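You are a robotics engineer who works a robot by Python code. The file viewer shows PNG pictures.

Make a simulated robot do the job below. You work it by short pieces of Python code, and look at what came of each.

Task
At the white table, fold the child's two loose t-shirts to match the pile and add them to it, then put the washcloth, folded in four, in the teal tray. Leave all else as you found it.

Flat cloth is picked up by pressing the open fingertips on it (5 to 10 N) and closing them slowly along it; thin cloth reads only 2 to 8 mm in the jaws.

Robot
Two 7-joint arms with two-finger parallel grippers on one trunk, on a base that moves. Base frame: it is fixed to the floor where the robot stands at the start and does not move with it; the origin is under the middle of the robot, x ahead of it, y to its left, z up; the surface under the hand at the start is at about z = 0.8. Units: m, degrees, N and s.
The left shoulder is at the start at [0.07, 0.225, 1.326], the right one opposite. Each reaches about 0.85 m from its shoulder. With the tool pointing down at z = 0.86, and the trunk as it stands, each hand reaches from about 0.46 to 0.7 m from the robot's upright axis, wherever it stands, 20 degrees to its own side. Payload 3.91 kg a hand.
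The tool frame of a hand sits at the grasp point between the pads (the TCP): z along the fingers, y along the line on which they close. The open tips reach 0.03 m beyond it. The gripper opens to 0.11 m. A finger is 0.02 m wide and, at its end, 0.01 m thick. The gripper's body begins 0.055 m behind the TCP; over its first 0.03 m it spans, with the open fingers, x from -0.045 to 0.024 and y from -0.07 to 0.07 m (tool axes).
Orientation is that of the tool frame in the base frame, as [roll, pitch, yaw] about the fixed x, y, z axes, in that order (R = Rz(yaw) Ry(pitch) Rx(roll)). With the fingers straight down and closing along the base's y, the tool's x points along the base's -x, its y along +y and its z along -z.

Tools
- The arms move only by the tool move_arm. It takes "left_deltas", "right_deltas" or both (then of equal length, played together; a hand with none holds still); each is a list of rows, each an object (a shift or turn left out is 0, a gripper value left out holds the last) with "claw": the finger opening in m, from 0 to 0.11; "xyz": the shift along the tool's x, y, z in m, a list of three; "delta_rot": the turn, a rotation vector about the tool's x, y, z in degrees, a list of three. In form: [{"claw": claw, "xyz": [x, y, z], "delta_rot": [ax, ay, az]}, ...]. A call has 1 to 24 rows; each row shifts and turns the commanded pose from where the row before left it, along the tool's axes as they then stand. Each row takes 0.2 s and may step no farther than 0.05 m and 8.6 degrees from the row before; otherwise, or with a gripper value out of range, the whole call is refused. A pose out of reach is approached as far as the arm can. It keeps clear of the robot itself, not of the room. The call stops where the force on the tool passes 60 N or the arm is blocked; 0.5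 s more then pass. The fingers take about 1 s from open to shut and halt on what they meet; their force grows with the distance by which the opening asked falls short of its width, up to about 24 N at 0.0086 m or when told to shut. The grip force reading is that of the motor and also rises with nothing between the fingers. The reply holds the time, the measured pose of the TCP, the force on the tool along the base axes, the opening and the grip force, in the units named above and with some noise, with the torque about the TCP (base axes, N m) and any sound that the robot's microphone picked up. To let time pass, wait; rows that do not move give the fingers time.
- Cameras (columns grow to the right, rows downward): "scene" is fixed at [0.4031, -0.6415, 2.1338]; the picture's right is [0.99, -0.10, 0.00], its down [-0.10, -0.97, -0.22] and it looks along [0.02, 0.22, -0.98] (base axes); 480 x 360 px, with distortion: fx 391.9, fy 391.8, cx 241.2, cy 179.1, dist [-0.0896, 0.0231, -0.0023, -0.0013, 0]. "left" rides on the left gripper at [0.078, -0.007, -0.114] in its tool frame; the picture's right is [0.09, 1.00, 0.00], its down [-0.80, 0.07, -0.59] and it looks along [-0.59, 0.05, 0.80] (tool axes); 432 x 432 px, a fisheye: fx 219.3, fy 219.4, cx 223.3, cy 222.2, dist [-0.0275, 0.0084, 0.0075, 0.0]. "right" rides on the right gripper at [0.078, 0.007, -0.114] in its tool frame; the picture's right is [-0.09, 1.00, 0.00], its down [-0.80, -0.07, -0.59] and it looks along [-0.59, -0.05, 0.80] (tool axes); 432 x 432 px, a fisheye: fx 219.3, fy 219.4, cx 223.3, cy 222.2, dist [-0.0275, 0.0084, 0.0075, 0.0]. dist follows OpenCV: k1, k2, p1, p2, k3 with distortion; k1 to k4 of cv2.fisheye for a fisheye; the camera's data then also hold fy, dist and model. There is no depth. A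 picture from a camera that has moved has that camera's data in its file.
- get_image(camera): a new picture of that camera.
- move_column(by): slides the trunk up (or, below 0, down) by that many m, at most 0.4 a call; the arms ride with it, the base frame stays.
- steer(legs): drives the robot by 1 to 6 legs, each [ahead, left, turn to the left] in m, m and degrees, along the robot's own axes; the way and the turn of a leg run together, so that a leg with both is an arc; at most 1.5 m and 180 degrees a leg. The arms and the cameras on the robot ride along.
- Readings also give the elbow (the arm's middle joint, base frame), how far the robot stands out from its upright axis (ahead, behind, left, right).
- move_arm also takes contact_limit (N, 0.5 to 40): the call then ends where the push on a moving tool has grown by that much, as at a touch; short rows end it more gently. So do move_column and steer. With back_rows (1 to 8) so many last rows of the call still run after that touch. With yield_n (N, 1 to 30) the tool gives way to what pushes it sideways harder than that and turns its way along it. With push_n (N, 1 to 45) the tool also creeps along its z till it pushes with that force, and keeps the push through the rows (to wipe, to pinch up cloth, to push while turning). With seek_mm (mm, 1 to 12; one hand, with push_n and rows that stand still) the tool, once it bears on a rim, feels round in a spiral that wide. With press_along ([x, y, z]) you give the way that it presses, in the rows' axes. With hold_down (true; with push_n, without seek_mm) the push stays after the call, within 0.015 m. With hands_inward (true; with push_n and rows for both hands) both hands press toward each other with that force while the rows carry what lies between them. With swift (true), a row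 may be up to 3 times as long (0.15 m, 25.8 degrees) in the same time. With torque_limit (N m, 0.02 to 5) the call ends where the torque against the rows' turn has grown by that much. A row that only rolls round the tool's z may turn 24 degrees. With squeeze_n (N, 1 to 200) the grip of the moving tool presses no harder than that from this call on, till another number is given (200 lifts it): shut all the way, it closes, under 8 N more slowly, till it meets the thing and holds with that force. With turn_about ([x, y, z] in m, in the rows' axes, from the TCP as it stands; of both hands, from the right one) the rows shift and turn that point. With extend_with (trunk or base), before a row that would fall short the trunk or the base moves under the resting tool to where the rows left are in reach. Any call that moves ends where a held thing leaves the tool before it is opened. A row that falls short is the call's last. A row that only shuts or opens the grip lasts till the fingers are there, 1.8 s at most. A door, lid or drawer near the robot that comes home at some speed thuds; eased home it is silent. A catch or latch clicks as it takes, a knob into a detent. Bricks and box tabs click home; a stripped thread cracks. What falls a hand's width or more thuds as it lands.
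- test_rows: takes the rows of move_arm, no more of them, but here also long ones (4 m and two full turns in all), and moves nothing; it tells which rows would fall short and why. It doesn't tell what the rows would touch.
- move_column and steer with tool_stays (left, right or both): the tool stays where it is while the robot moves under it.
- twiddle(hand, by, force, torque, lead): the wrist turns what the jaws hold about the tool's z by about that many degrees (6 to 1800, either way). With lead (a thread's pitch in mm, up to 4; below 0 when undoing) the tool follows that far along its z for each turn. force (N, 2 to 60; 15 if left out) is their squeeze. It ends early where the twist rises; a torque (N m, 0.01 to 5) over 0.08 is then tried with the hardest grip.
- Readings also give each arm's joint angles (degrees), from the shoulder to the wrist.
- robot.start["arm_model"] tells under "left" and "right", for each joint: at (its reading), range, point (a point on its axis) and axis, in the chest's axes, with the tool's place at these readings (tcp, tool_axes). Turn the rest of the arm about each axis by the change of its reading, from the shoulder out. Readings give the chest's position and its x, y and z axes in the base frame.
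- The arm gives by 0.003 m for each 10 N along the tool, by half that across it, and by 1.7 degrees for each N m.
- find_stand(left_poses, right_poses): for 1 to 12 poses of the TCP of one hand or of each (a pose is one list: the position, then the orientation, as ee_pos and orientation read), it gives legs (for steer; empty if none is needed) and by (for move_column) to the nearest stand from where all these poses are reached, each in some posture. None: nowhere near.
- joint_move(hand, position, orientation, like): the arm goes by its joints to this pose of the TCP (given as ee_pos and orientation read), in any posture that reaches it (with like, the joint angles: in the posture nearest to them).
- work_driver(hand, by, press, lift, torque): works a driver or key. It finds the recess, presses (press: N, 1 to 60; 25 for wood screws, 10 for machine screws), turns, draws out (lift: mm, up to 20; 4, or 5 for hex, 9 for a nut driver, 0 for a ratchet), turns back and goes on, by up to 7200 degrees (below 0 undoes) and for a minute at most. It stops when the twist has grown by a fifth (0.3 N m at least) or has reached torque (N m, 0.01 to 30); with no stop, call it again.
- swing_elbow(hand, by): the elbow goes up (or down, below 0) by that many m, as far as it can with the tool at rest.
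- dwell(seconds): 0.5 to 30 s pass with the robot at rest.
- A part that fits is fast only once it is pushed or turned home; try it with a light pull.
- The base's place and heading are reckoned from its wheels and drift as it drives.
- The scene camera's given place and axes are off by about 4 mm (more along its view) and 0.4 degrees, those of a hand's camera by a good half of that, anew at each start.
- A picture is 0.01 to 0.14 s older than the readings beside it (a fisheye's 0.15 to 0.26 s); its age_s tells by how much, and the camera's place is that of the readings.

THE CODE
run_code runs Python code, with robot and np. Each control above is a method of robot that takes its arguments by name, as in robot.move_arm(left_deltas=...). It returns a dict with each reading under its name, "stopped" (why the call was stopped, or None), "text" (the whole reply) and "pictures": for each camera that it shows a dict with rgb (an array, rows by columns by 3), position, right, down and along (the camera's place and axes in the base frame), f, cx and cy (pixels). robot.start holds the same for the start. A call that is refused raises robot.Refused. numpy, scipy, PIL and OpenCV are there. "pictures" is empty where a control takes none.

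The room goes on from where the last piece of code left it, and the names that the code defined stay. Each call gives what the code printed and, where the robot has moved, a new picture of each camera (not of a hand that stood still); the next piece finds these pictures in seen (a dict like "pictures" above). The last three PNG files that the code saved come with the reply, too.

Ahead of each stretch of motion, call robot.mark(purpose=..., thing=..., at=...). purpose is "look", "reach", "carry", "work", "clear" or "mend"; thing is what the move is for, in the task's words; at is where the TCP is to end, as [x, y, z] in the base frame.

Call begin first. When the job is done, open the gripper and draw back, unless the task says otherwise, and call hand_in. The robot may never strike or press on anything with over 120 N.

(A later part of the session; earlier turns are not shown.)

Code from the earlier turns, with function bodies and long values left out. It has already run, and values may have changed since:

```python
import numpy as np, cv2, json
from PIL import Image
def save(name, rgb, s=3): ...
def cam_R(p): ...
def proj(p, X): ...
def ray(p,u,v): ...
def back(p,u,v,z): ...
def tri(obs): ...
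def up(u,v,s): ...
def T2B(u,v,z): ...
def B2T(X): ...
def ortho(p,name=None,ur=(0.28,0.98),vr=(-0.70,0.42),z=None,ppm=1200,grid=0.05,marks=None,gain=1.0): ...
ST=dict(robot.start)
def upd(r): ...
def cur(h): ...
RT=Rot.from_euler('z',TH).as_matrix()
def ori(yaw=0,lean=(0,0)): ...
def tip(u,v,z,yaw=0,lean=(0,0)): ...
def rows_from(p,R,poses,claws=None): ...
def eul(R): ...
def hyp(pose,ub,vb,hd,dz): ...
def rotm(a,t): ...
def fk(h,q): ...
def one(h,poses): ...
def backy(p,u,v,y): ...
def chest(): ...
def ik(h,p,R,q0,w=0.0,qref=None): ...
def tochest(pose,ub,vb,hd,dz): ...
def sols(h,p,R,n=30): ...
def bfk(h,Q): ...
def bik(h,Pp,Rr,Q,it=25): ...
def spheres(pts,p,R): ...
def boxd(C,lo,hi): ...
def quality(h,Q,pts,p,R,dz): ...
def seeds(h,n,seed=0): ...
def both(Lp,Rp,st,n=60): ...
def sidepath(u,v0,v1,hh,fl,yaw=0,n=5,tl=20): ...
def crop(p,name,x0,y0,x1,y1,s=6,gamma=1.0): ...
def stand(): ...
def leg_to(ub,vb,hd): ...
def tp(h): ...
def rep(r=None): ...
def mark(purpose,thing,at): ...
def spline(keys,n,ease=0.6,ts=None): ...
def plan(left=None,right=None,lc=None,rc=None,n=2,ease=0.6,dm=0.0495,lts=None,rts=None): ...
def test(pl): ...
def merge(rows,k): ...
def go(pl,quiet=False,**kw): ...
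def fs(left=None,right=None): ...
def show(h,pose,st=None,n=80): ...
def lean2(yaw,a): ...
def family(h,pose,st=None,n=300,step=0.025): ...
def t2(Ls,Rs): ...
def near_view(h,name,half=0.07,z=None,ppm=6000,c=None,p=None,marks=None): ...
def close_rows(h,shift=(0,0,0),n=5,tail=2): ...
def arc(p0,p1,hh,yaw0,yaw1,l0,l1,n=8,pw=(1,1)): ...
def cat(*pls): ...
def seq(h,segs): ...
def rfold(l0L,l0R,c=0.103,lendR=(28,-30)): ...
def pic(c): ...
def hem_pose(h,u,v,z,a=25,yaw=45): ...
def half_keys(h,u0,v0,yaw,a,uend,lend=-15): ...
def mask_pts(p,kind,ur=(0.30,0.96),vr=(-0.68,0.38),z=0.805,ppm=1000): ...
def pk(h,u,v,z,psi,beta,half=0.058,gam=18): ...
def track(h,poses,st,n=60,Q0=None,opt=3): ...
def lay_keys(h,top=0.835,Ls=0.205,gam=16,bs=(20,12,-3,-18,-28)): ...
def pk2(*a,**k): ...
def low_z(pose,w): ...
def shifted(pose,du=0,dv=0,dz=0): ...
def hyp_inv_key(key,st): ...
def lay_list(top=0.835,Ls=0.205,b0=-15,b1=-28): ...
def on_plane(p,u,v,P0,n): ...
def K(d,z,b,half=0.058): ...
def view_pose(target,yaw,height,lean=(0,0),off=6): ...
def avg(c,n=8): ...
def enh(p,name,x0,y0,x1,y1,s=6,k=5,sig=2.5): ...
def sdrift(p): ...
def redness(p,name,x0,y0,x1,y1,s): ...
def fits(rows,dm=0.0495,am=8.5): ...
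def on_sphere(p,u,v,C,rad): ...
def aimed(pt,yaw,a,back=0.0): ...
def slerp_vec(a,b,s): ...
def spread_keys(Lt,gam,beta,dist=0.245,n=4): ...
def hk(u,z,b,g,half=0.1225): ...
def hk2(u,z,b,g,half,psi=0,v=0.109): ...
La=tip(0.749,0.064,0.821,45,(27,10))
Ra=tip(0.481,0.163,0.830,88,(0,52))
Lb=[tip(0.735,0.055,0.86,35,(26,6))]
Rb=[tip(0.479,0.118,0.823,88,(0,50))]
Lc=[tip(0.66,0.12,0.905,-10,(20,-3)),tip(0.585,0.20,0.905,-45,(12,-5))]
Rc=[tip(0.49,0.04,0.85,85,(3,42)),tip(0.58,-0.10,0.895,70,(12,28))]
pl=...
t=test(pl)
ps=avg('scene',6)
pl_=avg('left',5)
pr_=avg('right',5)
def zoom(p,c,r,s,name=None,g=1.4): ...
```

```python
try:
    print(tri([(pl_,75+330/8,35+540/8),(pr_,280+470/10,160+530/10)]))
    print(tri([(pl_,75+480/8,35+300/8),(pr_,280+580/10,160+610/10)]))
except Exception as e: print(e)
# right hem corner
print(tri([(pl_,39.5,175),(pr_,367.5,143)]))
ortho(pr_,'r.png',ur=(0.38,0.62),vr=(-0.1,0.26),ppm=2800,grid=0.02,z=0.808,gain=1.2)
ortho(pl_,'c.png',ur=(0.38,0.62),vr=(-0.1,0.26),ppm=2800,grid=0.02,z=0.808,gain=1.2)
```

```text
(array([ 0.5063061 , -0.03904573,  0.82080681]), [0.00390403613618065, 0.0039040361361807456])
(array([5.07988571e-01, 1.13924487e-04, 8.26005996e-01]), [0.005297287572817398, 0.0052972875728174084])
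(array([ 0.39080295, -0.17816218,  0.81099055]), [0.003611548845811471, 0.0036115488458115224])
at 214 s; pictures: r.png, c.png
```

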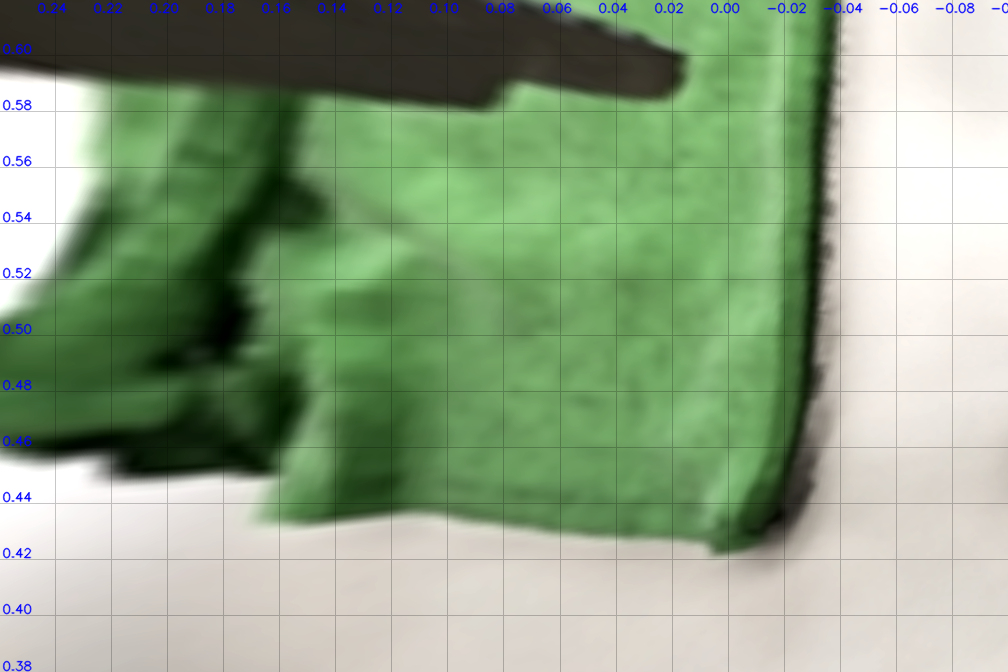

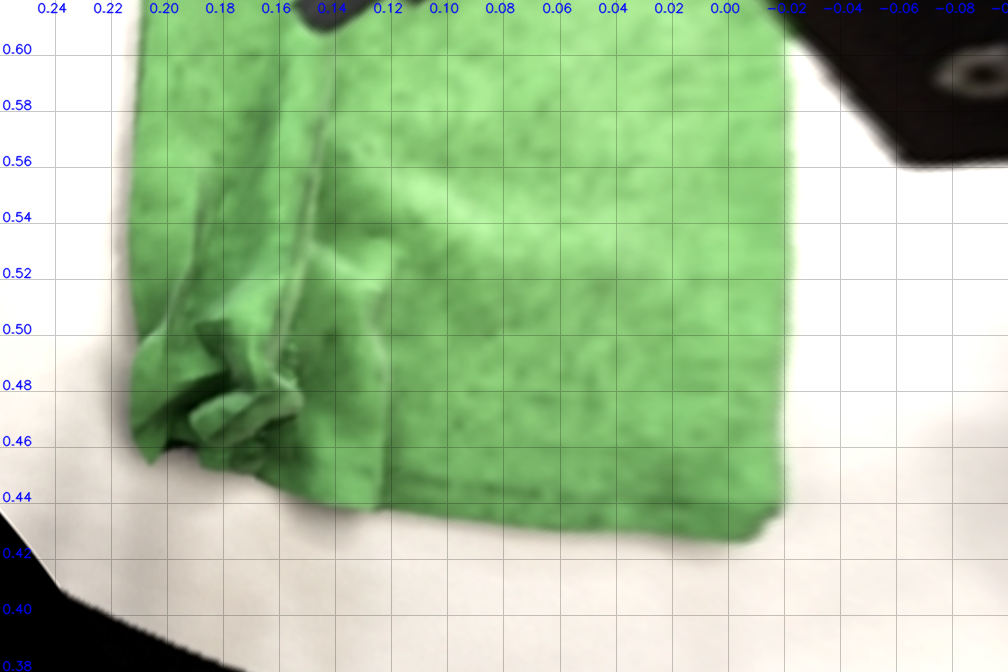

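```python
g=globals()
names=[k for k in g if not k.startswith('_')]
print(names[-120:])
def desc(P):
    p,R=P; t=B2T(p+0.03*R[:,2]); z=RT.T@R[:,2]; x=RT.T@R[:,0]
    return np.round(t,3).tolist(), 'lean',np.round(np.degrees([np.arctan2(z[0],-z[2]),np.arctan2(z[1],-z[2])]),0).tolist(),'yaw',round(float(np.degrees(np.arctan2(-x[1],-x[0]))))
for k in names:
    v=g[k]
    try:
        if isinstance(v,tuple) and len(v)==2 and np.shape(v[1])==(3,3): print(k,desc(v))
        elif isinstance(v,list) and len(v)<12 and np.shape(v[0][1])==(3,3): print(k,[desc(x) for x in v])
    except Exception as e: pass
```

```text
'G3', 'X', 'k1', 'k2', 'k3', 'G4', 'S4', 'R4', 'DR', 'sdrift', 'redness', 'S5', 'S6', 'G6', 'G7', 'pre', 'G8', 'S9', 'R9', 'on_sphere', 'C0', 'rads', 'aimed', 'R10', 'S10', 'p0', 'Rr', 'w', 'g', 'slerp_vec', 'spread_keys', 'gam', 'beta', 'VC', 'hk', 'path', 'hk2', 'D_', 'GL', 'GR', 'GL2', 'GR2', 'yend', 'inspect', 'f', 'pl_', 'pr_', 'zoom']
c ([0.725, -0.334, 0.923], 'lean', [8.0, -8.0], 'yaw', -135)
Lp [([0.695, 0.325, 0.9], 'lean', [15.0, -0.0], 'yaw', 0), ([0.695, 0.325, 0.8], 'lean', [15.0, -0.0], 'yaw', 0), ([0.695, 0.185, 0.92], 'lean', [15.0, 10.0], 'yaw', -1), ([0.695, 0.045, 0.81], 'lean', [16.0, 20.0], 'yaw', -3)]
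Rp [([0.375, 0.245, 0.9], 'lean', [0.0, 0.0], 'yaw', 0), ([0.375, 0.245, 0.8], 'lean', [0.0, 0.0], 'yaw', 0), ([0.375, 0.185, 0.86], 'lean', [0.0, 10.0], 'yaw', 0), ([0.375, 0.125, 0.81], 'lean', [-0.0, 20.0], 'yaw', 0)]
m ([0.56, 0.006, 1.002], 'lean', [71.0, 46.0], 'yaw', 20)
pose ([0.375, 0.245, 0.8], 'lean', [0.0, 0.0], 'yaw', 0)
far [([0.695, 0.325, 0.8], 'lean', [28.0, -0.0], 'yaw', 0), ([0.695, 0.284, 0.878], 'lean', [28.0, 5.0], 'yaw', -1), ([0.695, 0.185, 0.91], 'lean', [28.0, 11.0], 'yaw', -3), ([0.695, 0.086, 0.878], 'lean', [29.0, 16.0], 'yaw', -4), ([0.695, 0.045, 0.8], 'lean', [29.0, 22.0], 'yaw', -5)]
near [([0.375, 0.245, 0.8], 'lean', [15.0, -0.0], 'yaw', 0), ([0.375, 0.227, 0.835], 'lean', [15.0, 5.0], 'yaw', -1), ([0.375, 0.185, 0.85], 'lean', [15.0, 10.0], 'yaw', -1), ([0.375, 0.143, 0.835], 'lean', [15.0, 15.0], 'yaw', -2), ([0.375, 0.125, 0.8], 'lean', [16.0, 20.0], 'yaw', -3)]
Lpre ([0.708, 0.265, 0.855], 'lean', [12.0, 0.0], 'yaw', -5)
Rpre ([0.477, 0.268, 0.835], 'lean', [0.0, 12.0], 'yaw', 88)
Lm ([0.68, 0.22, 0.9], 'lean', [20.0, 0.0], 'yaw', -26)
Rm [([0.6, 0.03, 0.91], 'lean', [20.0, 29.0], 'yaw', 93), ([0.49, 0.19, 0.885], 'lean', [6.0, 22.0], 'yaw', 89)]
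Lf [([0.682, 0.309, 0.846], 'lean', [9.0, 1.0], 'yaw', -59), ([0.682, 0.278, 0.882], 'lean', [13.0, 3.0], 'yaw', -59), ([0.681, 0.237, 0.908], 'lean', [17.0, 5.0], 'yaw', -60), ([0.681, 0.191, 0.918], 'lean', [20.0, 9.0], 'yaw', -60), ([0.681, 0.145, 0.913], 'lean', [23.0, 12.0], 'yaw', -59), ([0.681, 0.104, 0.893], 'lean', [26.0, 17.0], 'yaw', -59), ([0.681, 0.073, 0.862], 'lean', [29.0, 22.0], 'yaw', -58), ([0.681, 0.056, 0.824], 'lean', [32.0, 27.0], 'yaw', -57)]
Rf [([0.405, 0.246, 0.822], 'lean', [-0.0, 15.0], 'yaw', 90), ([0.404, 0.232, 0.839], 'lean', [-0.0, 20.0], 'yaw', 90), ([0.404, 0.214, 0.85], 'lean', [0.0, 24.0], 'yaw', 90), ([0.404, 0.192, 0.856], 'lean', [0.0, 29.0], 'yaw', 90), ([0.404, 0.171, 0.855], 'lean', [0.0, 34.0], 'yaw', 90), ([0.403, 0.153, 0.848], 'lean', [0.0, 39.0], 'yaw', 90), ([0.403, 0.139, 0.836], 'lean', [0.0, 43.0], 'yaw', 90), ([0.403, 0.131, 0.822], 'lean', [-0.0, 48.0], 'yaw', 90)]
Lall [([0.66, 0.2, 0.88], 'lean', [23.0, -16.0], 'yaw', -29), ([0.681, 0.331, 0.825], 'lean', [8.0, -13.0], 'yaw', -59), ([0.681, 0.331, 0.825], 'lean', [8.0, -13.0], 'yaw', -59), ([0.681, 0.331, 0.8], 'lean', [8.0, -13.0], 'yaw', -59), ([0.681, 0.306, 0.858], 'lean', [11.0, -6.0], 'yaw', -63), ([0.681, 0.256, 0.901], 'lean', [13.0, 1.0], 'yaw', -66), ([0.681, 0.193, 0.919], 'lean', [16.0, 9.0], 'yaw', -69), ([0.681, 0.129, 0.907], 'lean', [20.0, 16.0], 'yaw', -71), ([0.681, 0.079, 0.87], 'lean', [23.0, 24.0], 'yaw', -72), ([0.681, 0.054, 0.818], 'lean', [27.0, 32.0], 'yaw', -73)]
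Rall [([0.44, -0.15, 0.92], 'lean', [11.0, 35.0], 'yaw', 34), ([0.4, 0.15, 0.88], 'lean', [0.0, 25.0], 'yaw', 74), ([0.389, 0.253, 0.825], 'lean', [0.0, 10.0], 'yaw', 90), ([0.406, 0.253, 0.8], 'lean', [0.0, 10.0], 'yaw', 90), ([0.406, 0.242, 0.825], 'lean', [-0.0, 16.0], 'yaw', 90), ([0.406, 0.22, 0.844], 'lean', [0.0, 23.0], 'yaw', 90), ([0.406, 0.192, 0.853], 'lean', [0.0, 29.0], 'yaw', 90), ([0.406, 0.164, 0.85], 'lean', [0.0, 35.0], 'yaw', 90), ([0.406, 0.142, 0.836], 'lean', [-0.0, 42.0], 'yaw', 90), ([0.406, 0.131, 0.816], 'lean', [-0.0, 48.0], 'yaw', 90)]
Lhi ([0.675, 0.335, 0.87], 'lean', [8.0, -13.0], 'yaw', -59)
Ls [([0.5, 0.19, 0.9], 'lean', [10.0, 5.0], 'yaw', -80), ([0.405, 0.195, 0.835], 'lean', [0.0, 10.0], 'yaw', -90), ([0.405, 0.15, 0.822], 'lean', [0.0, 8.0], 'yaw', -90), ([0.4, 0.095, 0.815], 'lean', [0.0, 0.0], 'yaw', -90), ([0.394, 0.0, 0.84], 'lean', [-0.0, -10.0], 'yaw', -90), ([0.392, -0.055, 0.825], 'lean', [-0.0, -10.0], 'yaw', -90), ([0.403, -0.055, 0.803], 'lean', [-0.0, -10.0], 'yaw', -90), ([0.403, -0.035, 0.828], 'lean', [0.0, -15.0], 'yaw', -90), ([0.403, -0.005, 0.85], 'lean', [-0.0, -28.0], 'yaw', -90), ([0.403, 0.023, 0.855], 'lean', [0.0, -42.0], 'yaw', -90), ([0.403, 0.051, 0.845], 'lean', [0.0, -52.0], 'yaw', -90)]
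Lg ([0.711, 0.268, 0.807], 'lean', [7.0, -3.0], 'yaw', -22)
Rg ([0.482, 0.27, 0.802], 'lean', [0.0, 12.0], 'yaw', 88)
Lk [([0.735, 0.285, 0.865], 'lean', [10.0, -3.0], 'yaw', -10), ([0.758, 0.235, 0.908], 'lean', [15.0, -0.0], 'yaw', 12), ([0.76, 0.16, 0.89], 'lean', [21.0, 8.0], 'yaw', 30), ([0.755, 0.097, 0.832], 'lean', [25.0, 13.0], 'yaw', 47)]
Rk [([0.49, 0.262, 0.818], 'lean', [-0.0, 16.0], 'yaw', 88), ([0.488, 0.238, 0.838], 'lean', [0.0, 28.0], 'yaw', 88), ([0.487, 0.217, 0.844], 'lean', [-0.0, 42.0], 'yaw', 87), ([0.486, 0.199, 0.84], 'lean', [-0.0, 52.0], 'yaw', 87)]
La ([0.749, 0.064, 0.821], 'lean', [27.0, 11.0], 'yaw', 48)
Ra ([0.481, 0.163, 0.83], 'lean', [-0.0, 52.0], 'yaw', 87)
Lb [([0.735, 0.055, 0.86], 'lean', [26.0, 6.0], 'yaw', 37)]
Rb [([0.479, 0.118, 0.823], 'lean', [0.0, 50.0], 'yaw', 87)]
Lw [([0.385, 0.19, 0.875], 'lean', [12.0, -15.0], 'yaw', -55), ([0.386, 0.155, 0.835], 'lean', [18.0, -18.0], 'yaw', -45)]
Rs [([0.55, -0.13, 0.9], 'lean', [10.0, 20.0], 'yaw', 65), ([0.62, -0.135, 0.87], 'lean', [10.0, 15.0], 'yaw', 60), ([0.66, -0.135, 0.85], 'lean', [14.0, 22.0], 'yaw', 58), ([0.68, -0.132, 0.825], 'lean', [14.0, 22.0], 'yaw', 58), ([0.68, -0.132, 0.825], 'lean', [14.0, 22.0], 'yaw', 58), ([0.68, -0.132, 0.825], 'lean', [14.0, 22.0], 'yaw', 58), ([0.68, -0.132, 0.803], 'lean', [14.0, 22.0], 'yaw', 58), ([0.68, -0.095, 0.852], 'lean', [24.0, 17.0], 'yaw', 61), ([0.68, -0.012, 0.905], 'lean', [24.0, -5.0], 'yaw', 60), ([0.68, 0.043, 0.895], 'lean', [27.0, -10.0], 'yaw', 60), ([0.68, 0.103, 0.845], 'lean', [29.0, -16.0], 'yaw', 59)]
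Lc [([0.66, 0.12, 0.905], 'lean', [20.0, -3.0], 'yaw', -10), ([0.585, 0.2, 0.905], 'lean', [12.0, -5.0], 'yaw', -46)]
Rc [([0.49, 0.04, 0.85], 'lean', [4.0, 42.0], 'yaw', 85), ([0.58, -0.1, 0.895], 'lean', [13.0, 28.0], 'yaw', 71)]
Rw [([0.66, 0.035, 0.855], 'lean', [15.0, 5.0], 'yaw', 71), ([0.677, 0.06, 0.829], 'lean', [12.0, 3.0], 'yaw', 73), ([0.675, 0.11, 0.827], 'lean', [12.0, 3.0], 'yaw', 73), ([0.672, 0.16, 0.828], 'lean', [12.0, 3.0], 'yaw', 73), ([0.63, 0.14, 0.885], 'lean', [16.0, 8.0], 'yaw', 66), ([0.48, 0.04, 0.885], 'lean', [21.0, 19.0], 'yaw', 51), ([0.386, 0.042, 0.835], 'lean', [18.0, 18.0], 'yaw', 45)]
Lp_ [([0.589, 0.16, 0.845], 'lean', [29.0, -23.0], 'yaw', -103)]
Rp_ [([0.581, 0.044, 0.845], 'lean', [31.0, 18.0], 'yaw', 95)]
Lg_ [([0.596, 0.16, 0.818], 'lean', [29.0, -23.0], 'yaw', -103)]
Rg_ [([0.588, 0.044, 0.818], 'lean', [31.0, 18.0], 'yaw', 95)]
keys [([0.735, -0.335, 1.05], 'lean', [8.0, -10.0], 'yaw', 94), ([0.715, -0.31, 1.19], 'lean', [16.0, -26.0], 'yaw', 103)]
A_ [([0.793, 0.236, 0.818], 'lean', [1.0, -30.0], 'yaw', -93), ([0.785, -0.018, 0.818], 'lean', [3.0, 30.0], 'yaw', 89)]
B_ [([0.83, 0.24, 0.82], 'lean', [15.0, -31.0], 'yaw', -101), ([0.82, -0.022, 0.82], 'lean', [17.0, 31.0], 'yaw', 97)]
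C_ [([0.83, 0.239, 0.865], 'lean', [21.0, -30.0], 'yaw', -103), ([0.82, -0.021, 0.865], 'lean', [23.0, 29.0], 'yaw', 99)]
vp ([0.655, 0.21, 0.912], 'lean', [10.0, -0.0], 'yaw', 115)
k1 ([0.744, 0.176, 0.835], 'lean', [0.0, 0.0], 'yaw', 80)
k2 ([0.743, 0.176, 0.804], 'lean', [0.0, 0.0], 'yaw', 78)
k3 ([0.73, 0.185, 0.9], 'lean', [4.0, -0.0], 'yaw', 90)
pre ([0.52, -0.023, 1.018], 'lean', [58.0, 45.0], 'yaw', 32)
D_ [([0.764, 0.234, 0.89], 'lean', [21.0, -28.0], 'yaw', -102), ([0.756, -0.016, 0.89], 'lean', [23.0, 27.0], 'yaw', 98)]
at 214 s; pictures: none, as the robot has not moved
```

```python
Lbr=[tip(0.535,0.196,0.858,-58,(10,0)),tip(0.503,0.184,0.826,-68,(8,4)),tip(0.476,0.171,0.8195,-74,(7,4)),tip(0.445,0.153,0.818,-80,(5,3))]
Lto=[tip(0.432,0.10,0.842,-86,(2,-2)),tip(0.444,0.02,0.848,-90,(0,-9)),tip(0.449,-0.010,0.828,-90,(0,-10))]
Lg=tip(0.449,-0.010,0.802,-90,(0,-10))
Rg=tip(0.726,-0.087,0.802,57,lean2(57,25))
Rpre=(Rg[0]-Rg[1][:,2]*0.032,Rg[1])
Rm=tip(0.66,-0.112,0.875,62,(14,24))
Lk=[tip(0.455,0.003,0.822,-90,(0,-16)),tip(0.456,0.025,0.84,-90,(0,-28)),tip(0.457,0.046,0.845,-90,(0,-42)),tip(0.458,0.066,0.84,-90,(0,-52))]
Rk=[tip(0.727,-0.06,0.85,59,(24,15)),tip(0.728,0.0,0.893,60,(26,-2)),tip(0.73,0.055,0.888,60,(28,-16)),tip(0.732,0.10,0.855,60,(30,-28))]
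print(t2(Lbr+Lto+[Lg]+Lk,[cur('right')]*4+[Rm,Rpre,Rpre,Rg]+Rk))
```

```text
every row is in reach
at 214 s; pictures: scene
```

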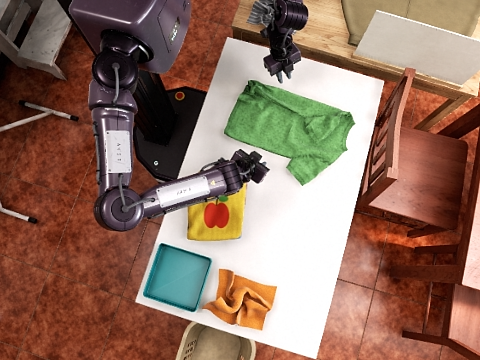

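```python
mark('work','green t-shirt',Lbr[-1][0])
pl=plan(Lbr,[Rm],None,0.03,n=10,ease=0.3)
print(test(pl)); go(pl,quiet=True)
mark('reach','green t-shirt',Lto[-1][0])
pl=plan(Lto,[Rpre],0.027,0.03,n=7,ease=0.4)
r=go(pl)
pl_=pic('left'); pr_=pic('right')
near_view('left','a.png',z=0.808,p=pl_); near_view('right','b.png',z=0.808,p=pr_,c=(0.726,-0.087))
ortho(avg('scene',4),'s.png',ur=(0.35,0.95),vr=(-0.25,0.35),ppm=1500)
```

```text
(10, 'every row is in reach')
NOTE ["left joints allow a turn about the tool's z of: [290.0, -80.0]", "right joints allow a turn about the tool's z of: [120.0, -240.0]"]
NOTE ["left joints allow a turn about the tool's z of: [170.0, -110.0]", "right joints allow a turn about the tool's z of: [210.0, -260.0]"]
left tip [ 0.4482 -0.0109  0.829 ] w 0.0266 gf 0.1 F [-0.1, 1.9, 0.9] q [65.7, 0.7, -107.1, 90.9, -61.8, -24.3, 85.4]
right tip [ 0.7184 -0.0992  0.8309] w 0.0308 gf 0.1 F [-0.5, 0.7, -0.8] q [67.7, 45.9, -99.5, 76.0, -39.5, 2.7, 60.9]
stand [0.15  0.106 0.    0.001] t 218.1
at 218 s; pictures: scene, right, left, a.png, b.png, s.png
```

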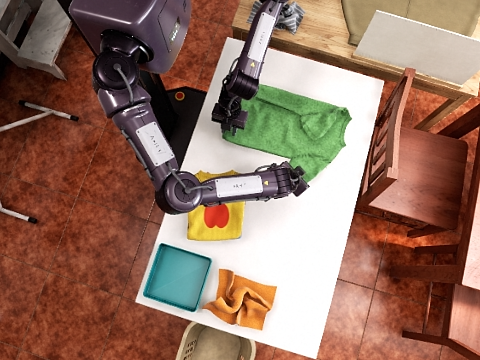

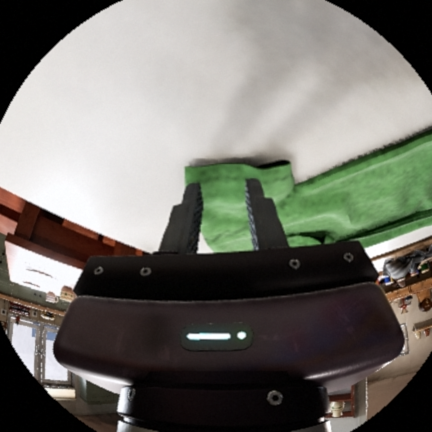

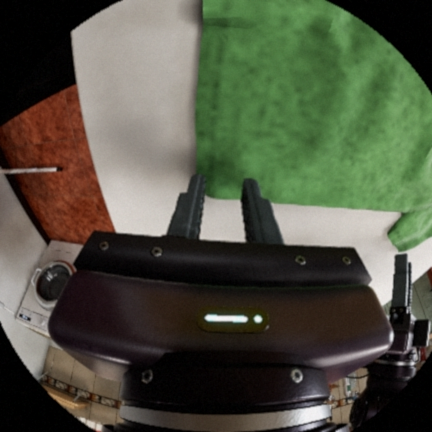

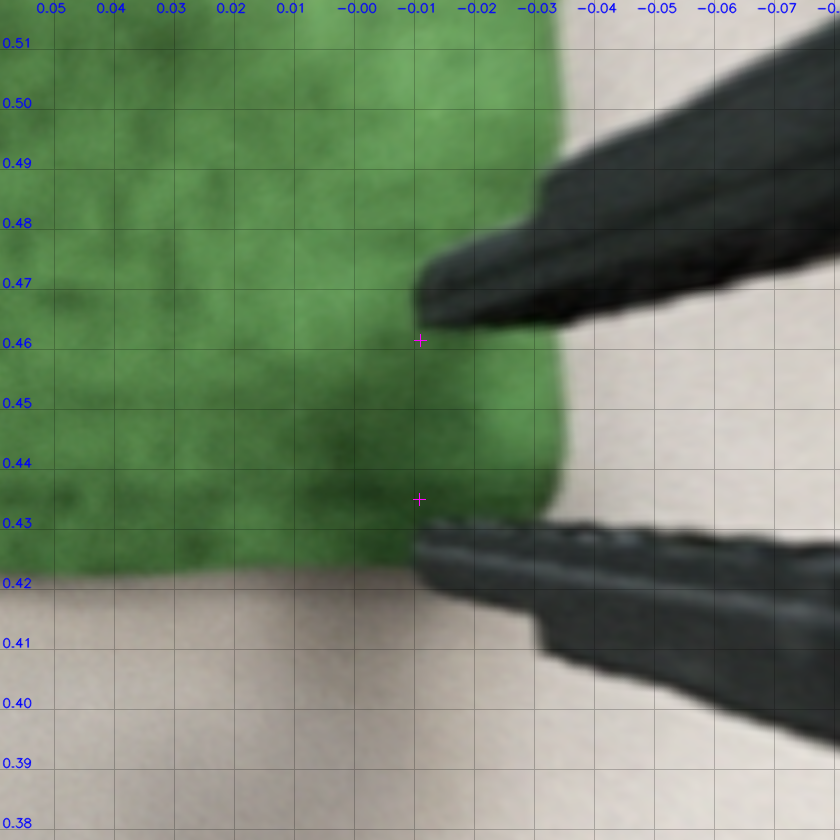

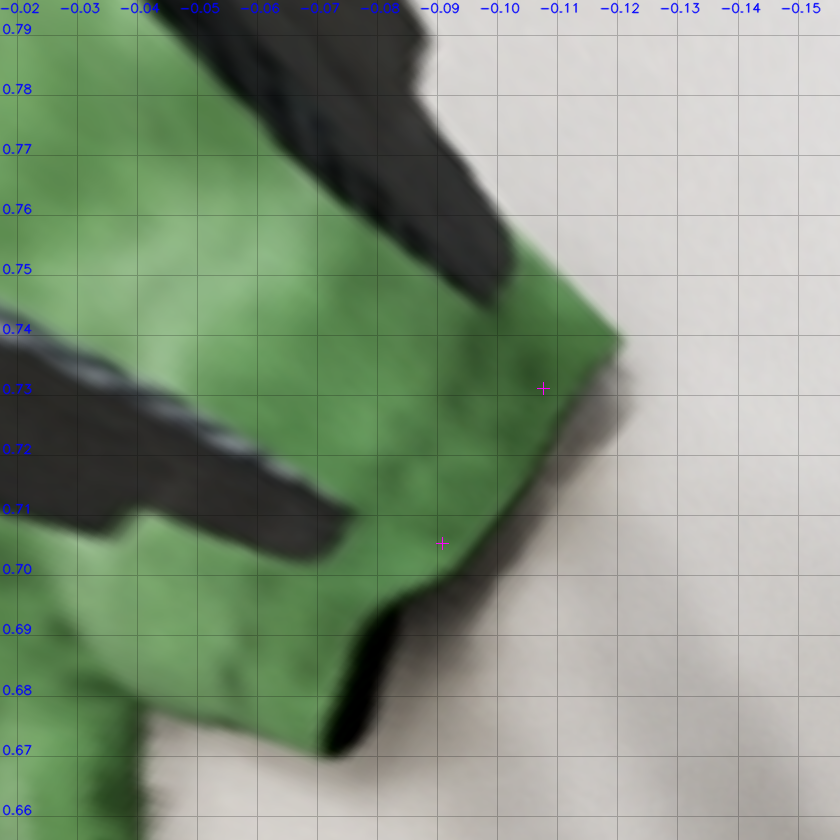

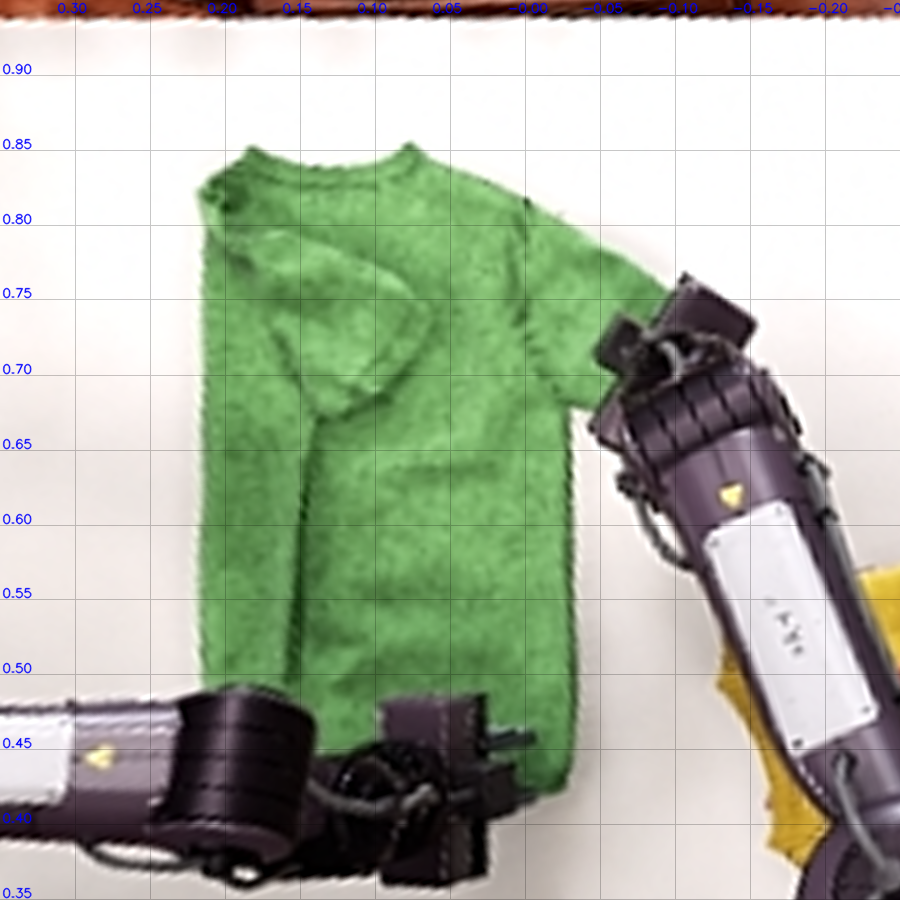

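```python
Lg=tip(0.450,-0.022,0.802,-90,(0,-10))
Rg=tip(0.722,-0.091,0.802,56,lean2(56,25))
mark('reach','green t-shirt',Lg[0])
pl=plan([Lg],[Rg],0.027,0.03,n=4,ease=0.8)
r=go(pl,quiet=True); print(ST['left_wrist_force'],ST['right_wrist_force'],tp('left'),tp('right'))
```

```text
NOTE ["left joints allow a turn about the tool's z of: [140.0, -230.0]", "right joints allow a turn about the tool's z of: [220.0, -260.0]"]
[0.8, 2.6, 8.5] [-1.4, 0.8, 5.6] [ 0.45037614 -0.02190622  0.80356495] [ 0.72297231 -0.0911662   0.80515523]
at 220 s; pictures: scene, right, left
```

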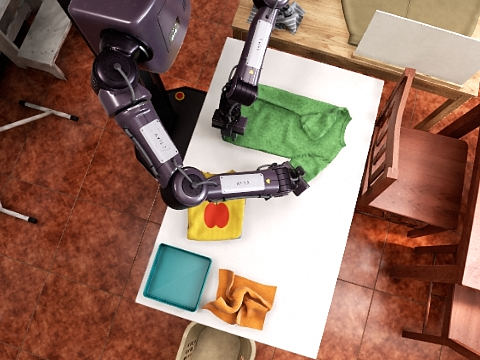

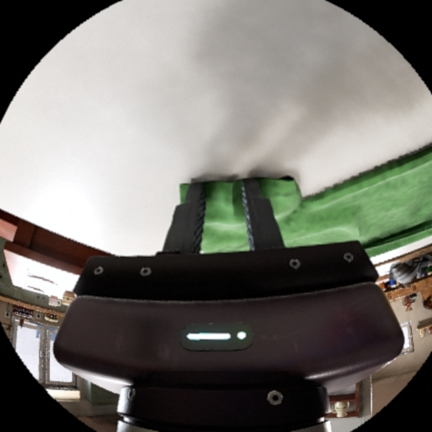

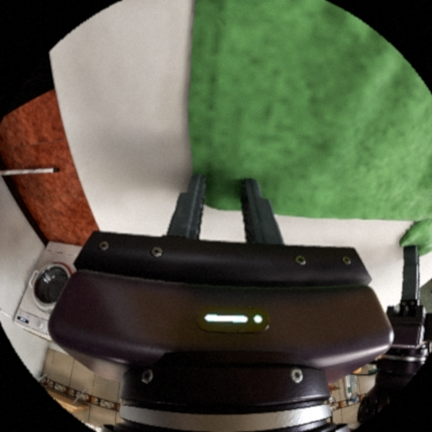

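```python
mark('work','green t-shirt',cur('left')[0])
r=go({'left_deltas':close_rows('left',(0.009,0,0),4,0),'right_deltas':close_rows('right',(0,0,0),4,0)})
pl_=pic('left'); pr_=pic('right')
Image.fromarray(np.hstack([np.array(zoom(pl_,(222,190),70,5)),np.array(zoom(pr_,(222,190),70,5))])).save('h.png')
```

```text
NOTE ["left joints allow a turn about the tool's z of: [140.0, -220.0]", "right joints allow a turn about the tool's z of: [220.0, -260.0]"]
left tip [ 0.4592 -0.0228  0.8037] w 0.0042 gf 6.8 F [-1.4, 2.0, 5.5] q [63.4, -2.0, -108.5, 83.4, -58.4, -23.5, 80.8]
right tip [ 0.7228 -0.0904  0.805 ] w 0.0027 gf 7.9 F [-0.7, 3.2, 6.4] q [65.7, 41.9, -101.1, 70.7, -36.0, 3.7, 61.2]
stand [0.15  0.106 0.    0.001] t 221.1
at 221 s; pictures: scene, right, left, h.png
```

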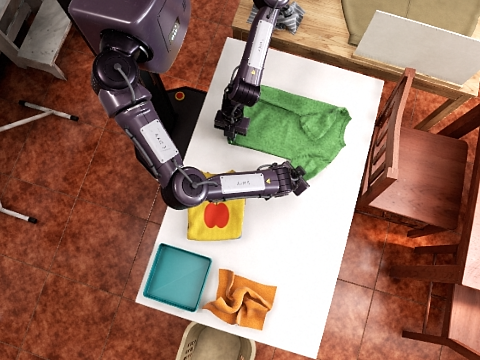

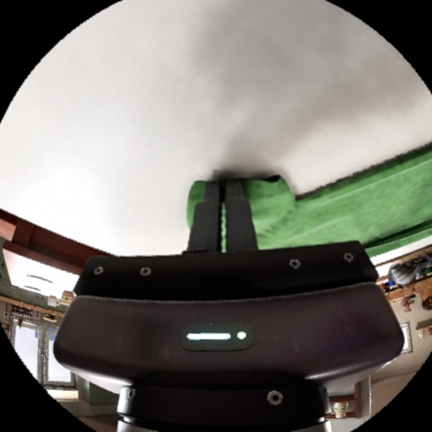

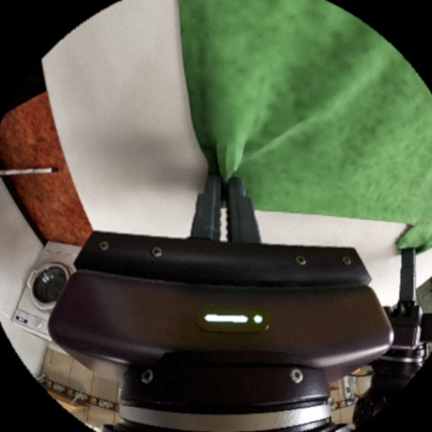

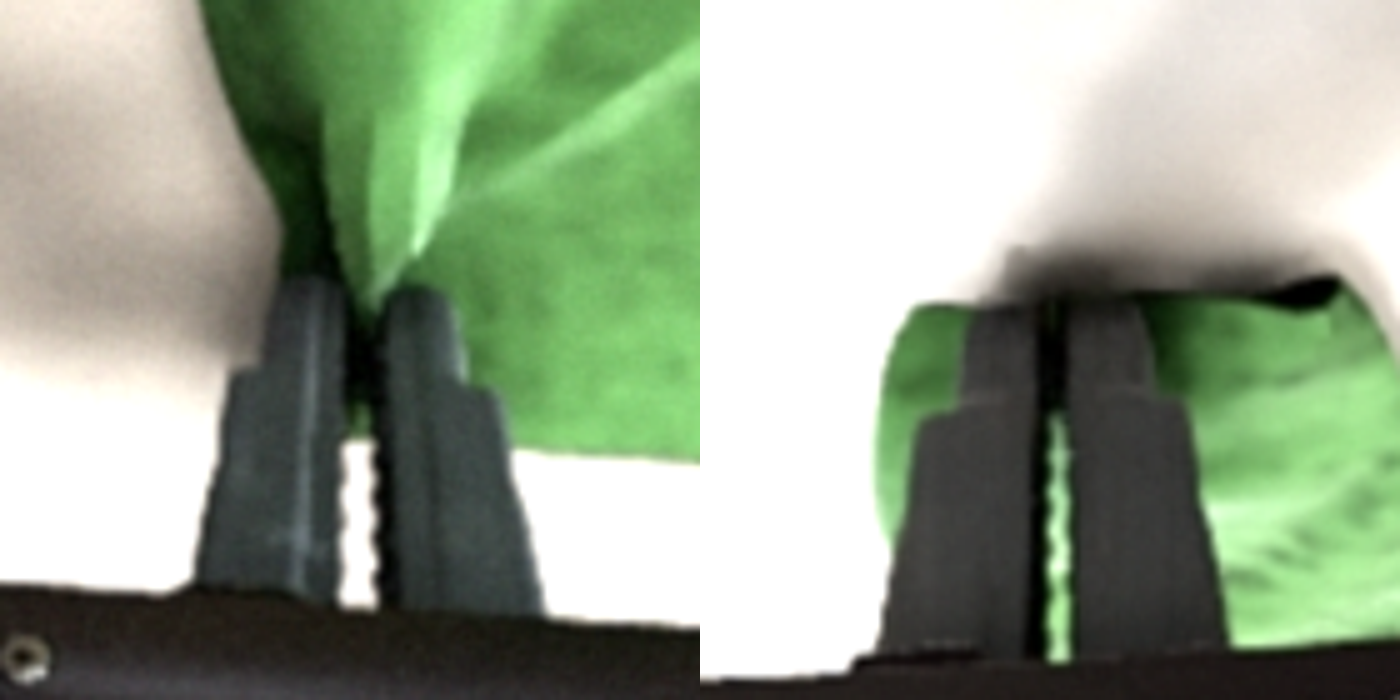

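```python
Lk=[tip(0.459,-0.008,0.824,-90,(0,-16)),tip(0.458,0.017,0.843,-90,(0,-28)),tip(0.457,0.043,0.848,-90,(0,-42)),tip(0.456,0.066,0.84,-90,(0,-52))]
Rk=[tip(0.723,-0.062,0.853,58,(23,15)),tip(0.724,0.002,0.90,60,(26,-2)),tip(0.726,0.062,0.893,60,(28,-16)),tip(0.728,0.112,0.856,60,(30,-28))]
pl=plan(Lk,Rk,None,None,n=13,ease=0.6)
print(test(pl))
if 'every' in test(pl)[1]:
    mark('work','green t-shirt',Rk[-1][0])
    r=go(pl)
    ortho(avg('scene',4),'s.png',ur=(0.35,0.95),vr=(-0.25,0.35),ppm=1500)
```

```text
(13, 'every row is in reach')
NOTE ["left joints allow a turn about the tool's z of: [230.0, -180.0]", "right joints allow a turn about the tool's z of: [180.0, -130.0]"]
left tip [0.4568 0.067  0.8379] w 0.0038 gf 6.2 F [0.5, 2.5, 3.1] q [55.0, 43.6, -113.3, 106.1, -7.7, 0.6, 40.8]
right tip [0.7284 0.111  0.8526] w 0.0027 gf 7.3 F [1.0, 0.2, 0.9] q [47.5, -5.9, -71.2, 51.0, -39.2, -85.7, 38.8]
stand [0.15  0.106 0.    0.001] t 226.7
at 227 s; pictures: scene, right, left, s.png
```

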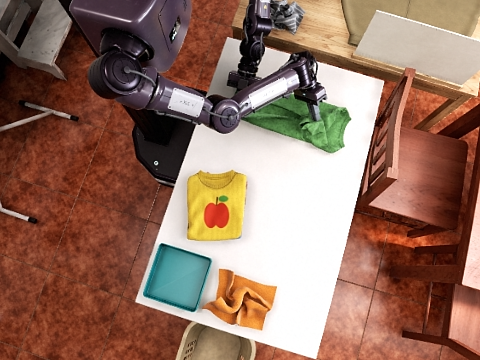

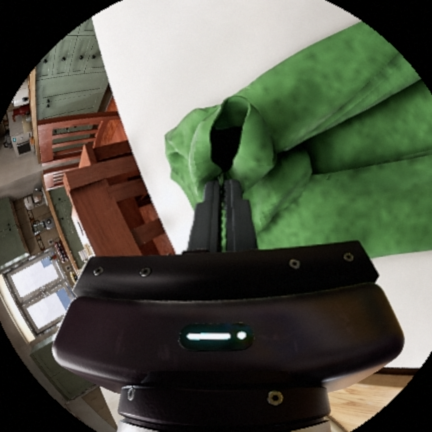

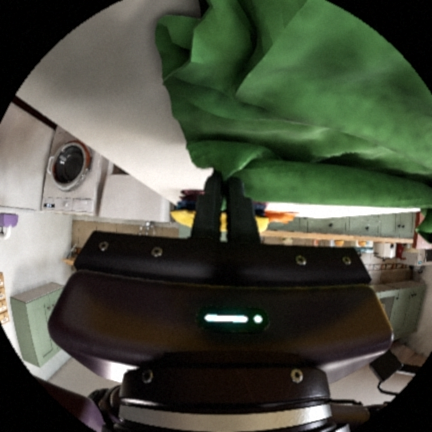

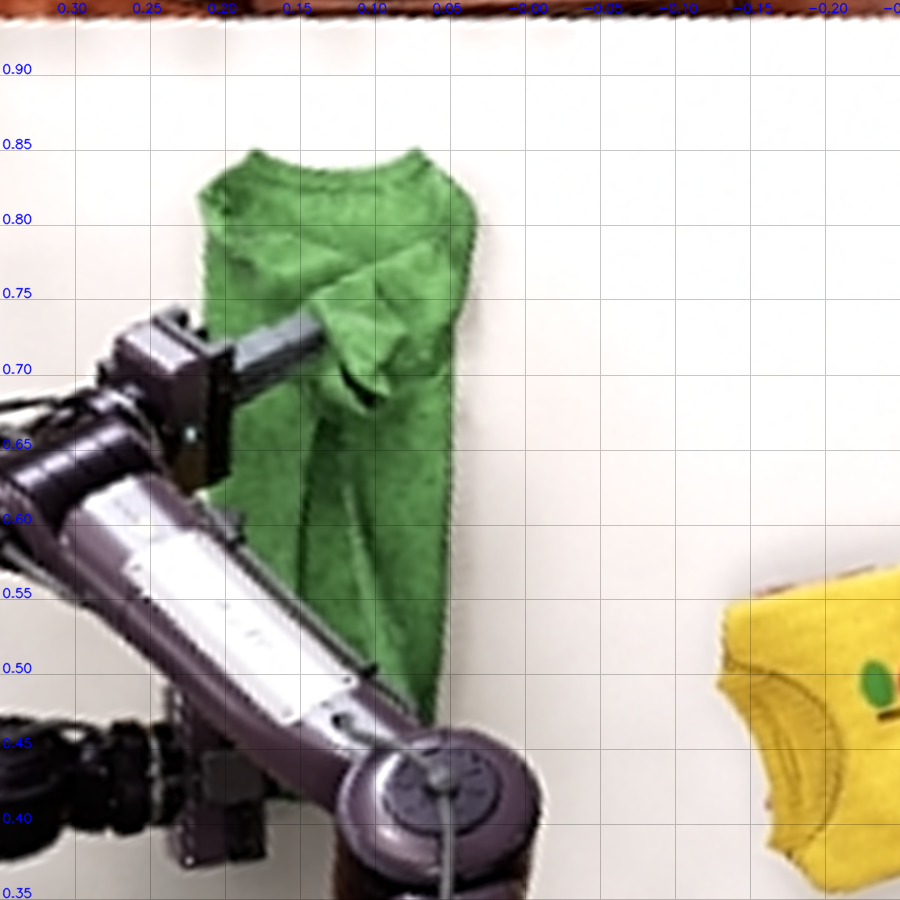

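```python
pl_=avg('left',4); pr_=avg('right',4)
Image.fromarray(np.hstack([np.array(zoom(pl_,(270,120),120,4,g=1.6))])).save('a.png')
Image.fromarray(np.hstack([np.array(zoom(pr_,(290,140),140,4,g=1.3))])).save('b.png')
ortho(pl_,'c.png',ur=(0.36,0.62),vr=(-0.02,0.24),ppm=3600,grid=0.02,z=0.806,gain=1.5)
```

```text
at 227 s; pictures: a.png, b.png, c.png
```

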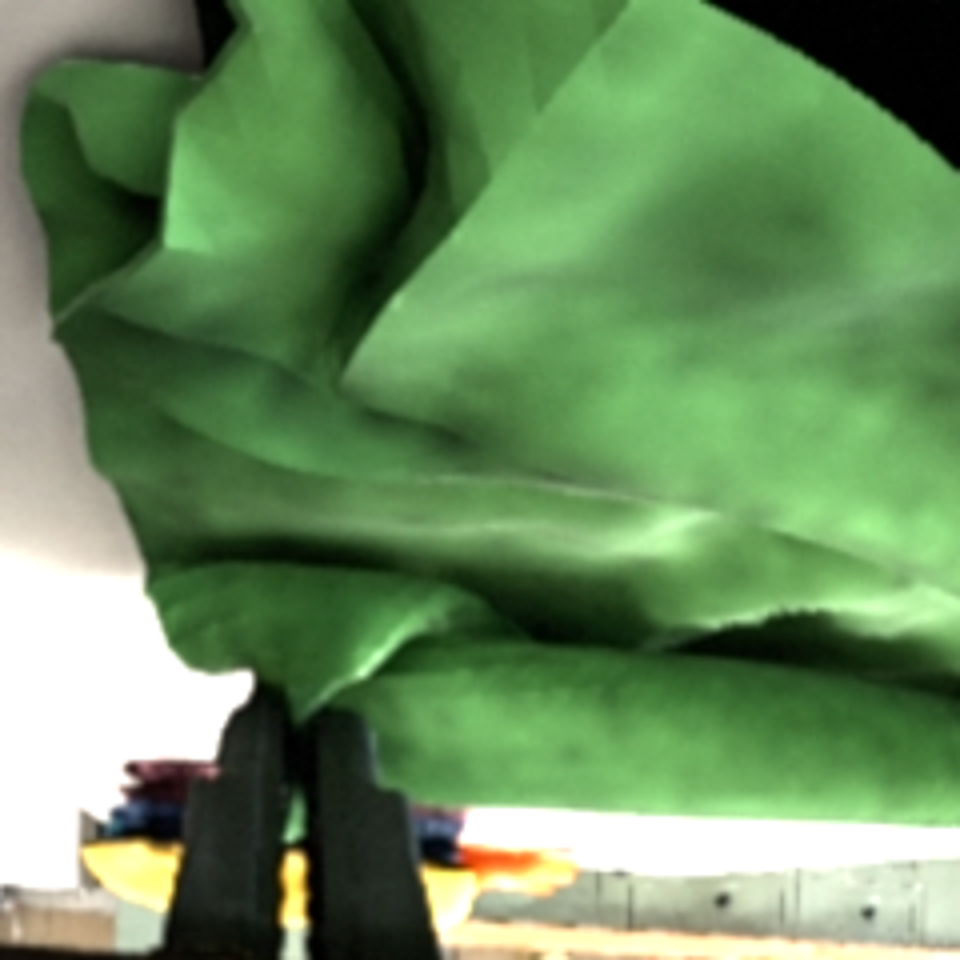

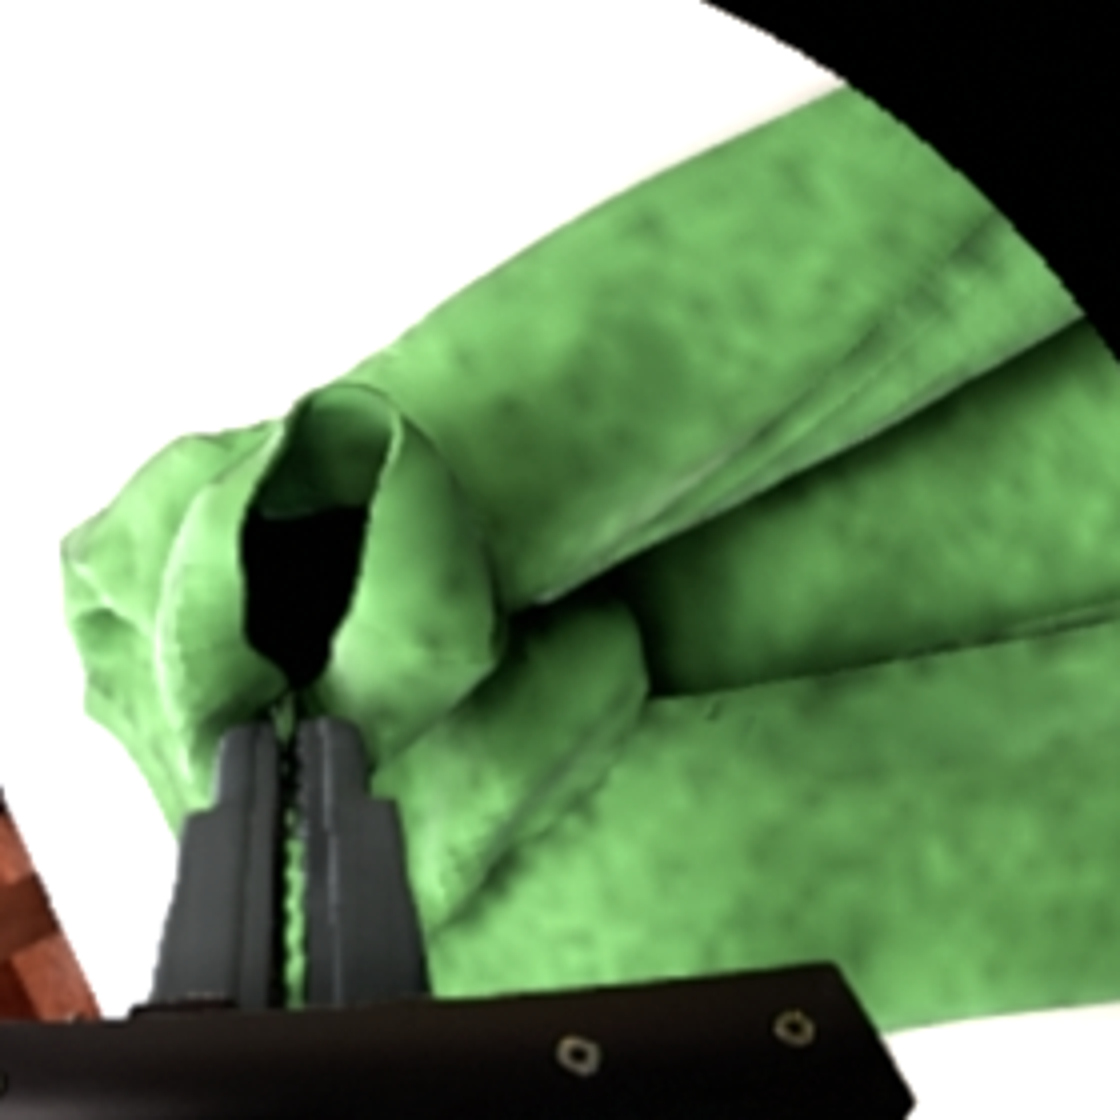

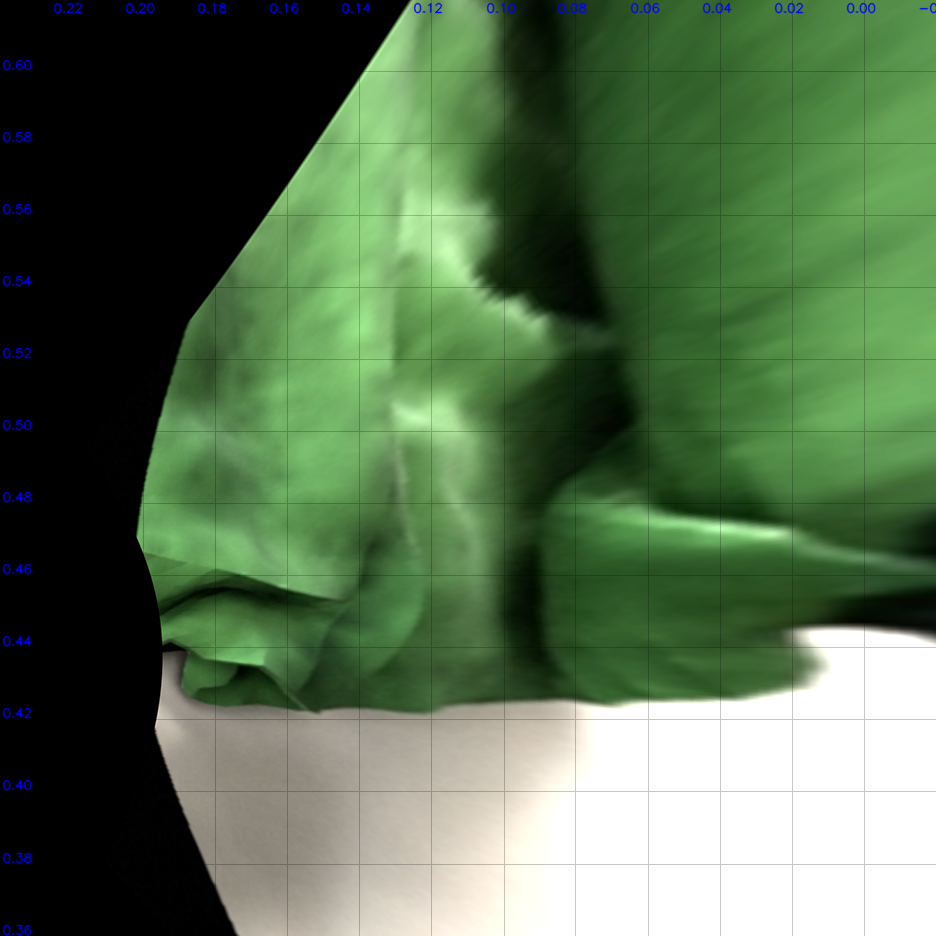

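```python
La=tip(0.455,0.079,0.830,-90,(0,-52)); Ra=tip(0.729,0.119,0.843,60,(29,-27))
Lb=[tip(0.453,0.122,0.828,-90,(0,-48))]; Rb=[tip(0.728,0.168,0.840,60,(27,-20))]
Lc=[tip(0.44,0.165,0.862,-75,(8,-32)),tip(0.43,0.172,0.872,-55,(15,-20))]
Rc=[tip(0.66,0.15,0.895,58,(23,-5)),tip(0.54,0.06,0.895,54,(18,12))]
L=seq('left',[([La],4,0.019,0.5),(Lb,3,0.02,0.2),(Lc,9,0.03,0.4)])
R=seq('right',[([Ra],4,0.022,0.5),(Rb,3,0.024,0.2),(Rc,9,0.03,0.4)])
# gradual opening
for rows,h,w in((L,'left',0.019),(R,'right',0.022)):
    for i in range(4): rows[i]['claw']=float(ST[h+'_width']+(w-ST[h+'_width'])*(i+1)/4)
pl={'left_deltas':L,'right_deltas':R}
print(fits(L,0.0495),fits(R,0.0495),test(pl))
```

```text
True True (16, 'every row is in reach')
at 227 s; pictures: scene
```

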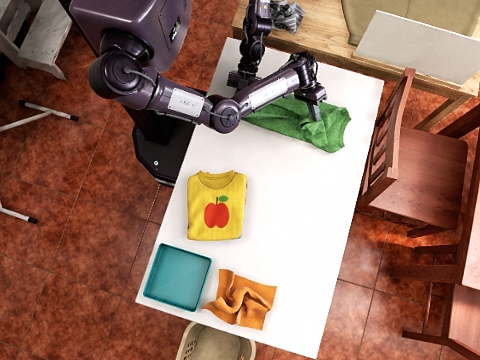

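```python
mark('clear','green t-shirt',Rb[-1][0])
r=go({k:v[:7] for k,v in pl.items()})
ortho(avg('scene',4),'s.png',ur=(0.35,0.95),vr=(-0.25,0.35),ppm=1500)
pl_=pic('left'); pr_=pic('right')
Image.fromarray(np.hstack([pl_['rgb'],pr_['rgb']])).resize((1728,864),Image.LANCZOS).save('h.png')
```

```text
NOTE ["left joints allow a turn about the tool's z of: [220.0, -140.0]", "right joints allow a turn about the tool's z of: [100.0, -40.0]"]
left tip [0.4532 0.1224 0.8275] w 0.0205 gf 0.0 F [1.0, 0.2, 1.7] q [56.5, 50.8, -114.8, 108.5, -10.8, 1.6, 37.6]
right tip [0.7284 0.1686 0.8403] w 0.0251 gf 0.0 F [0.4, 0.8, -0.1] q [48.5, -12.6, -69.9, 42.7, -35.0, -77.0, 35.7]
stand [0.15  0.106 0.    0.001] t 228.6
at 229 s; pictures: scene, right, left, s.png, h.png
```

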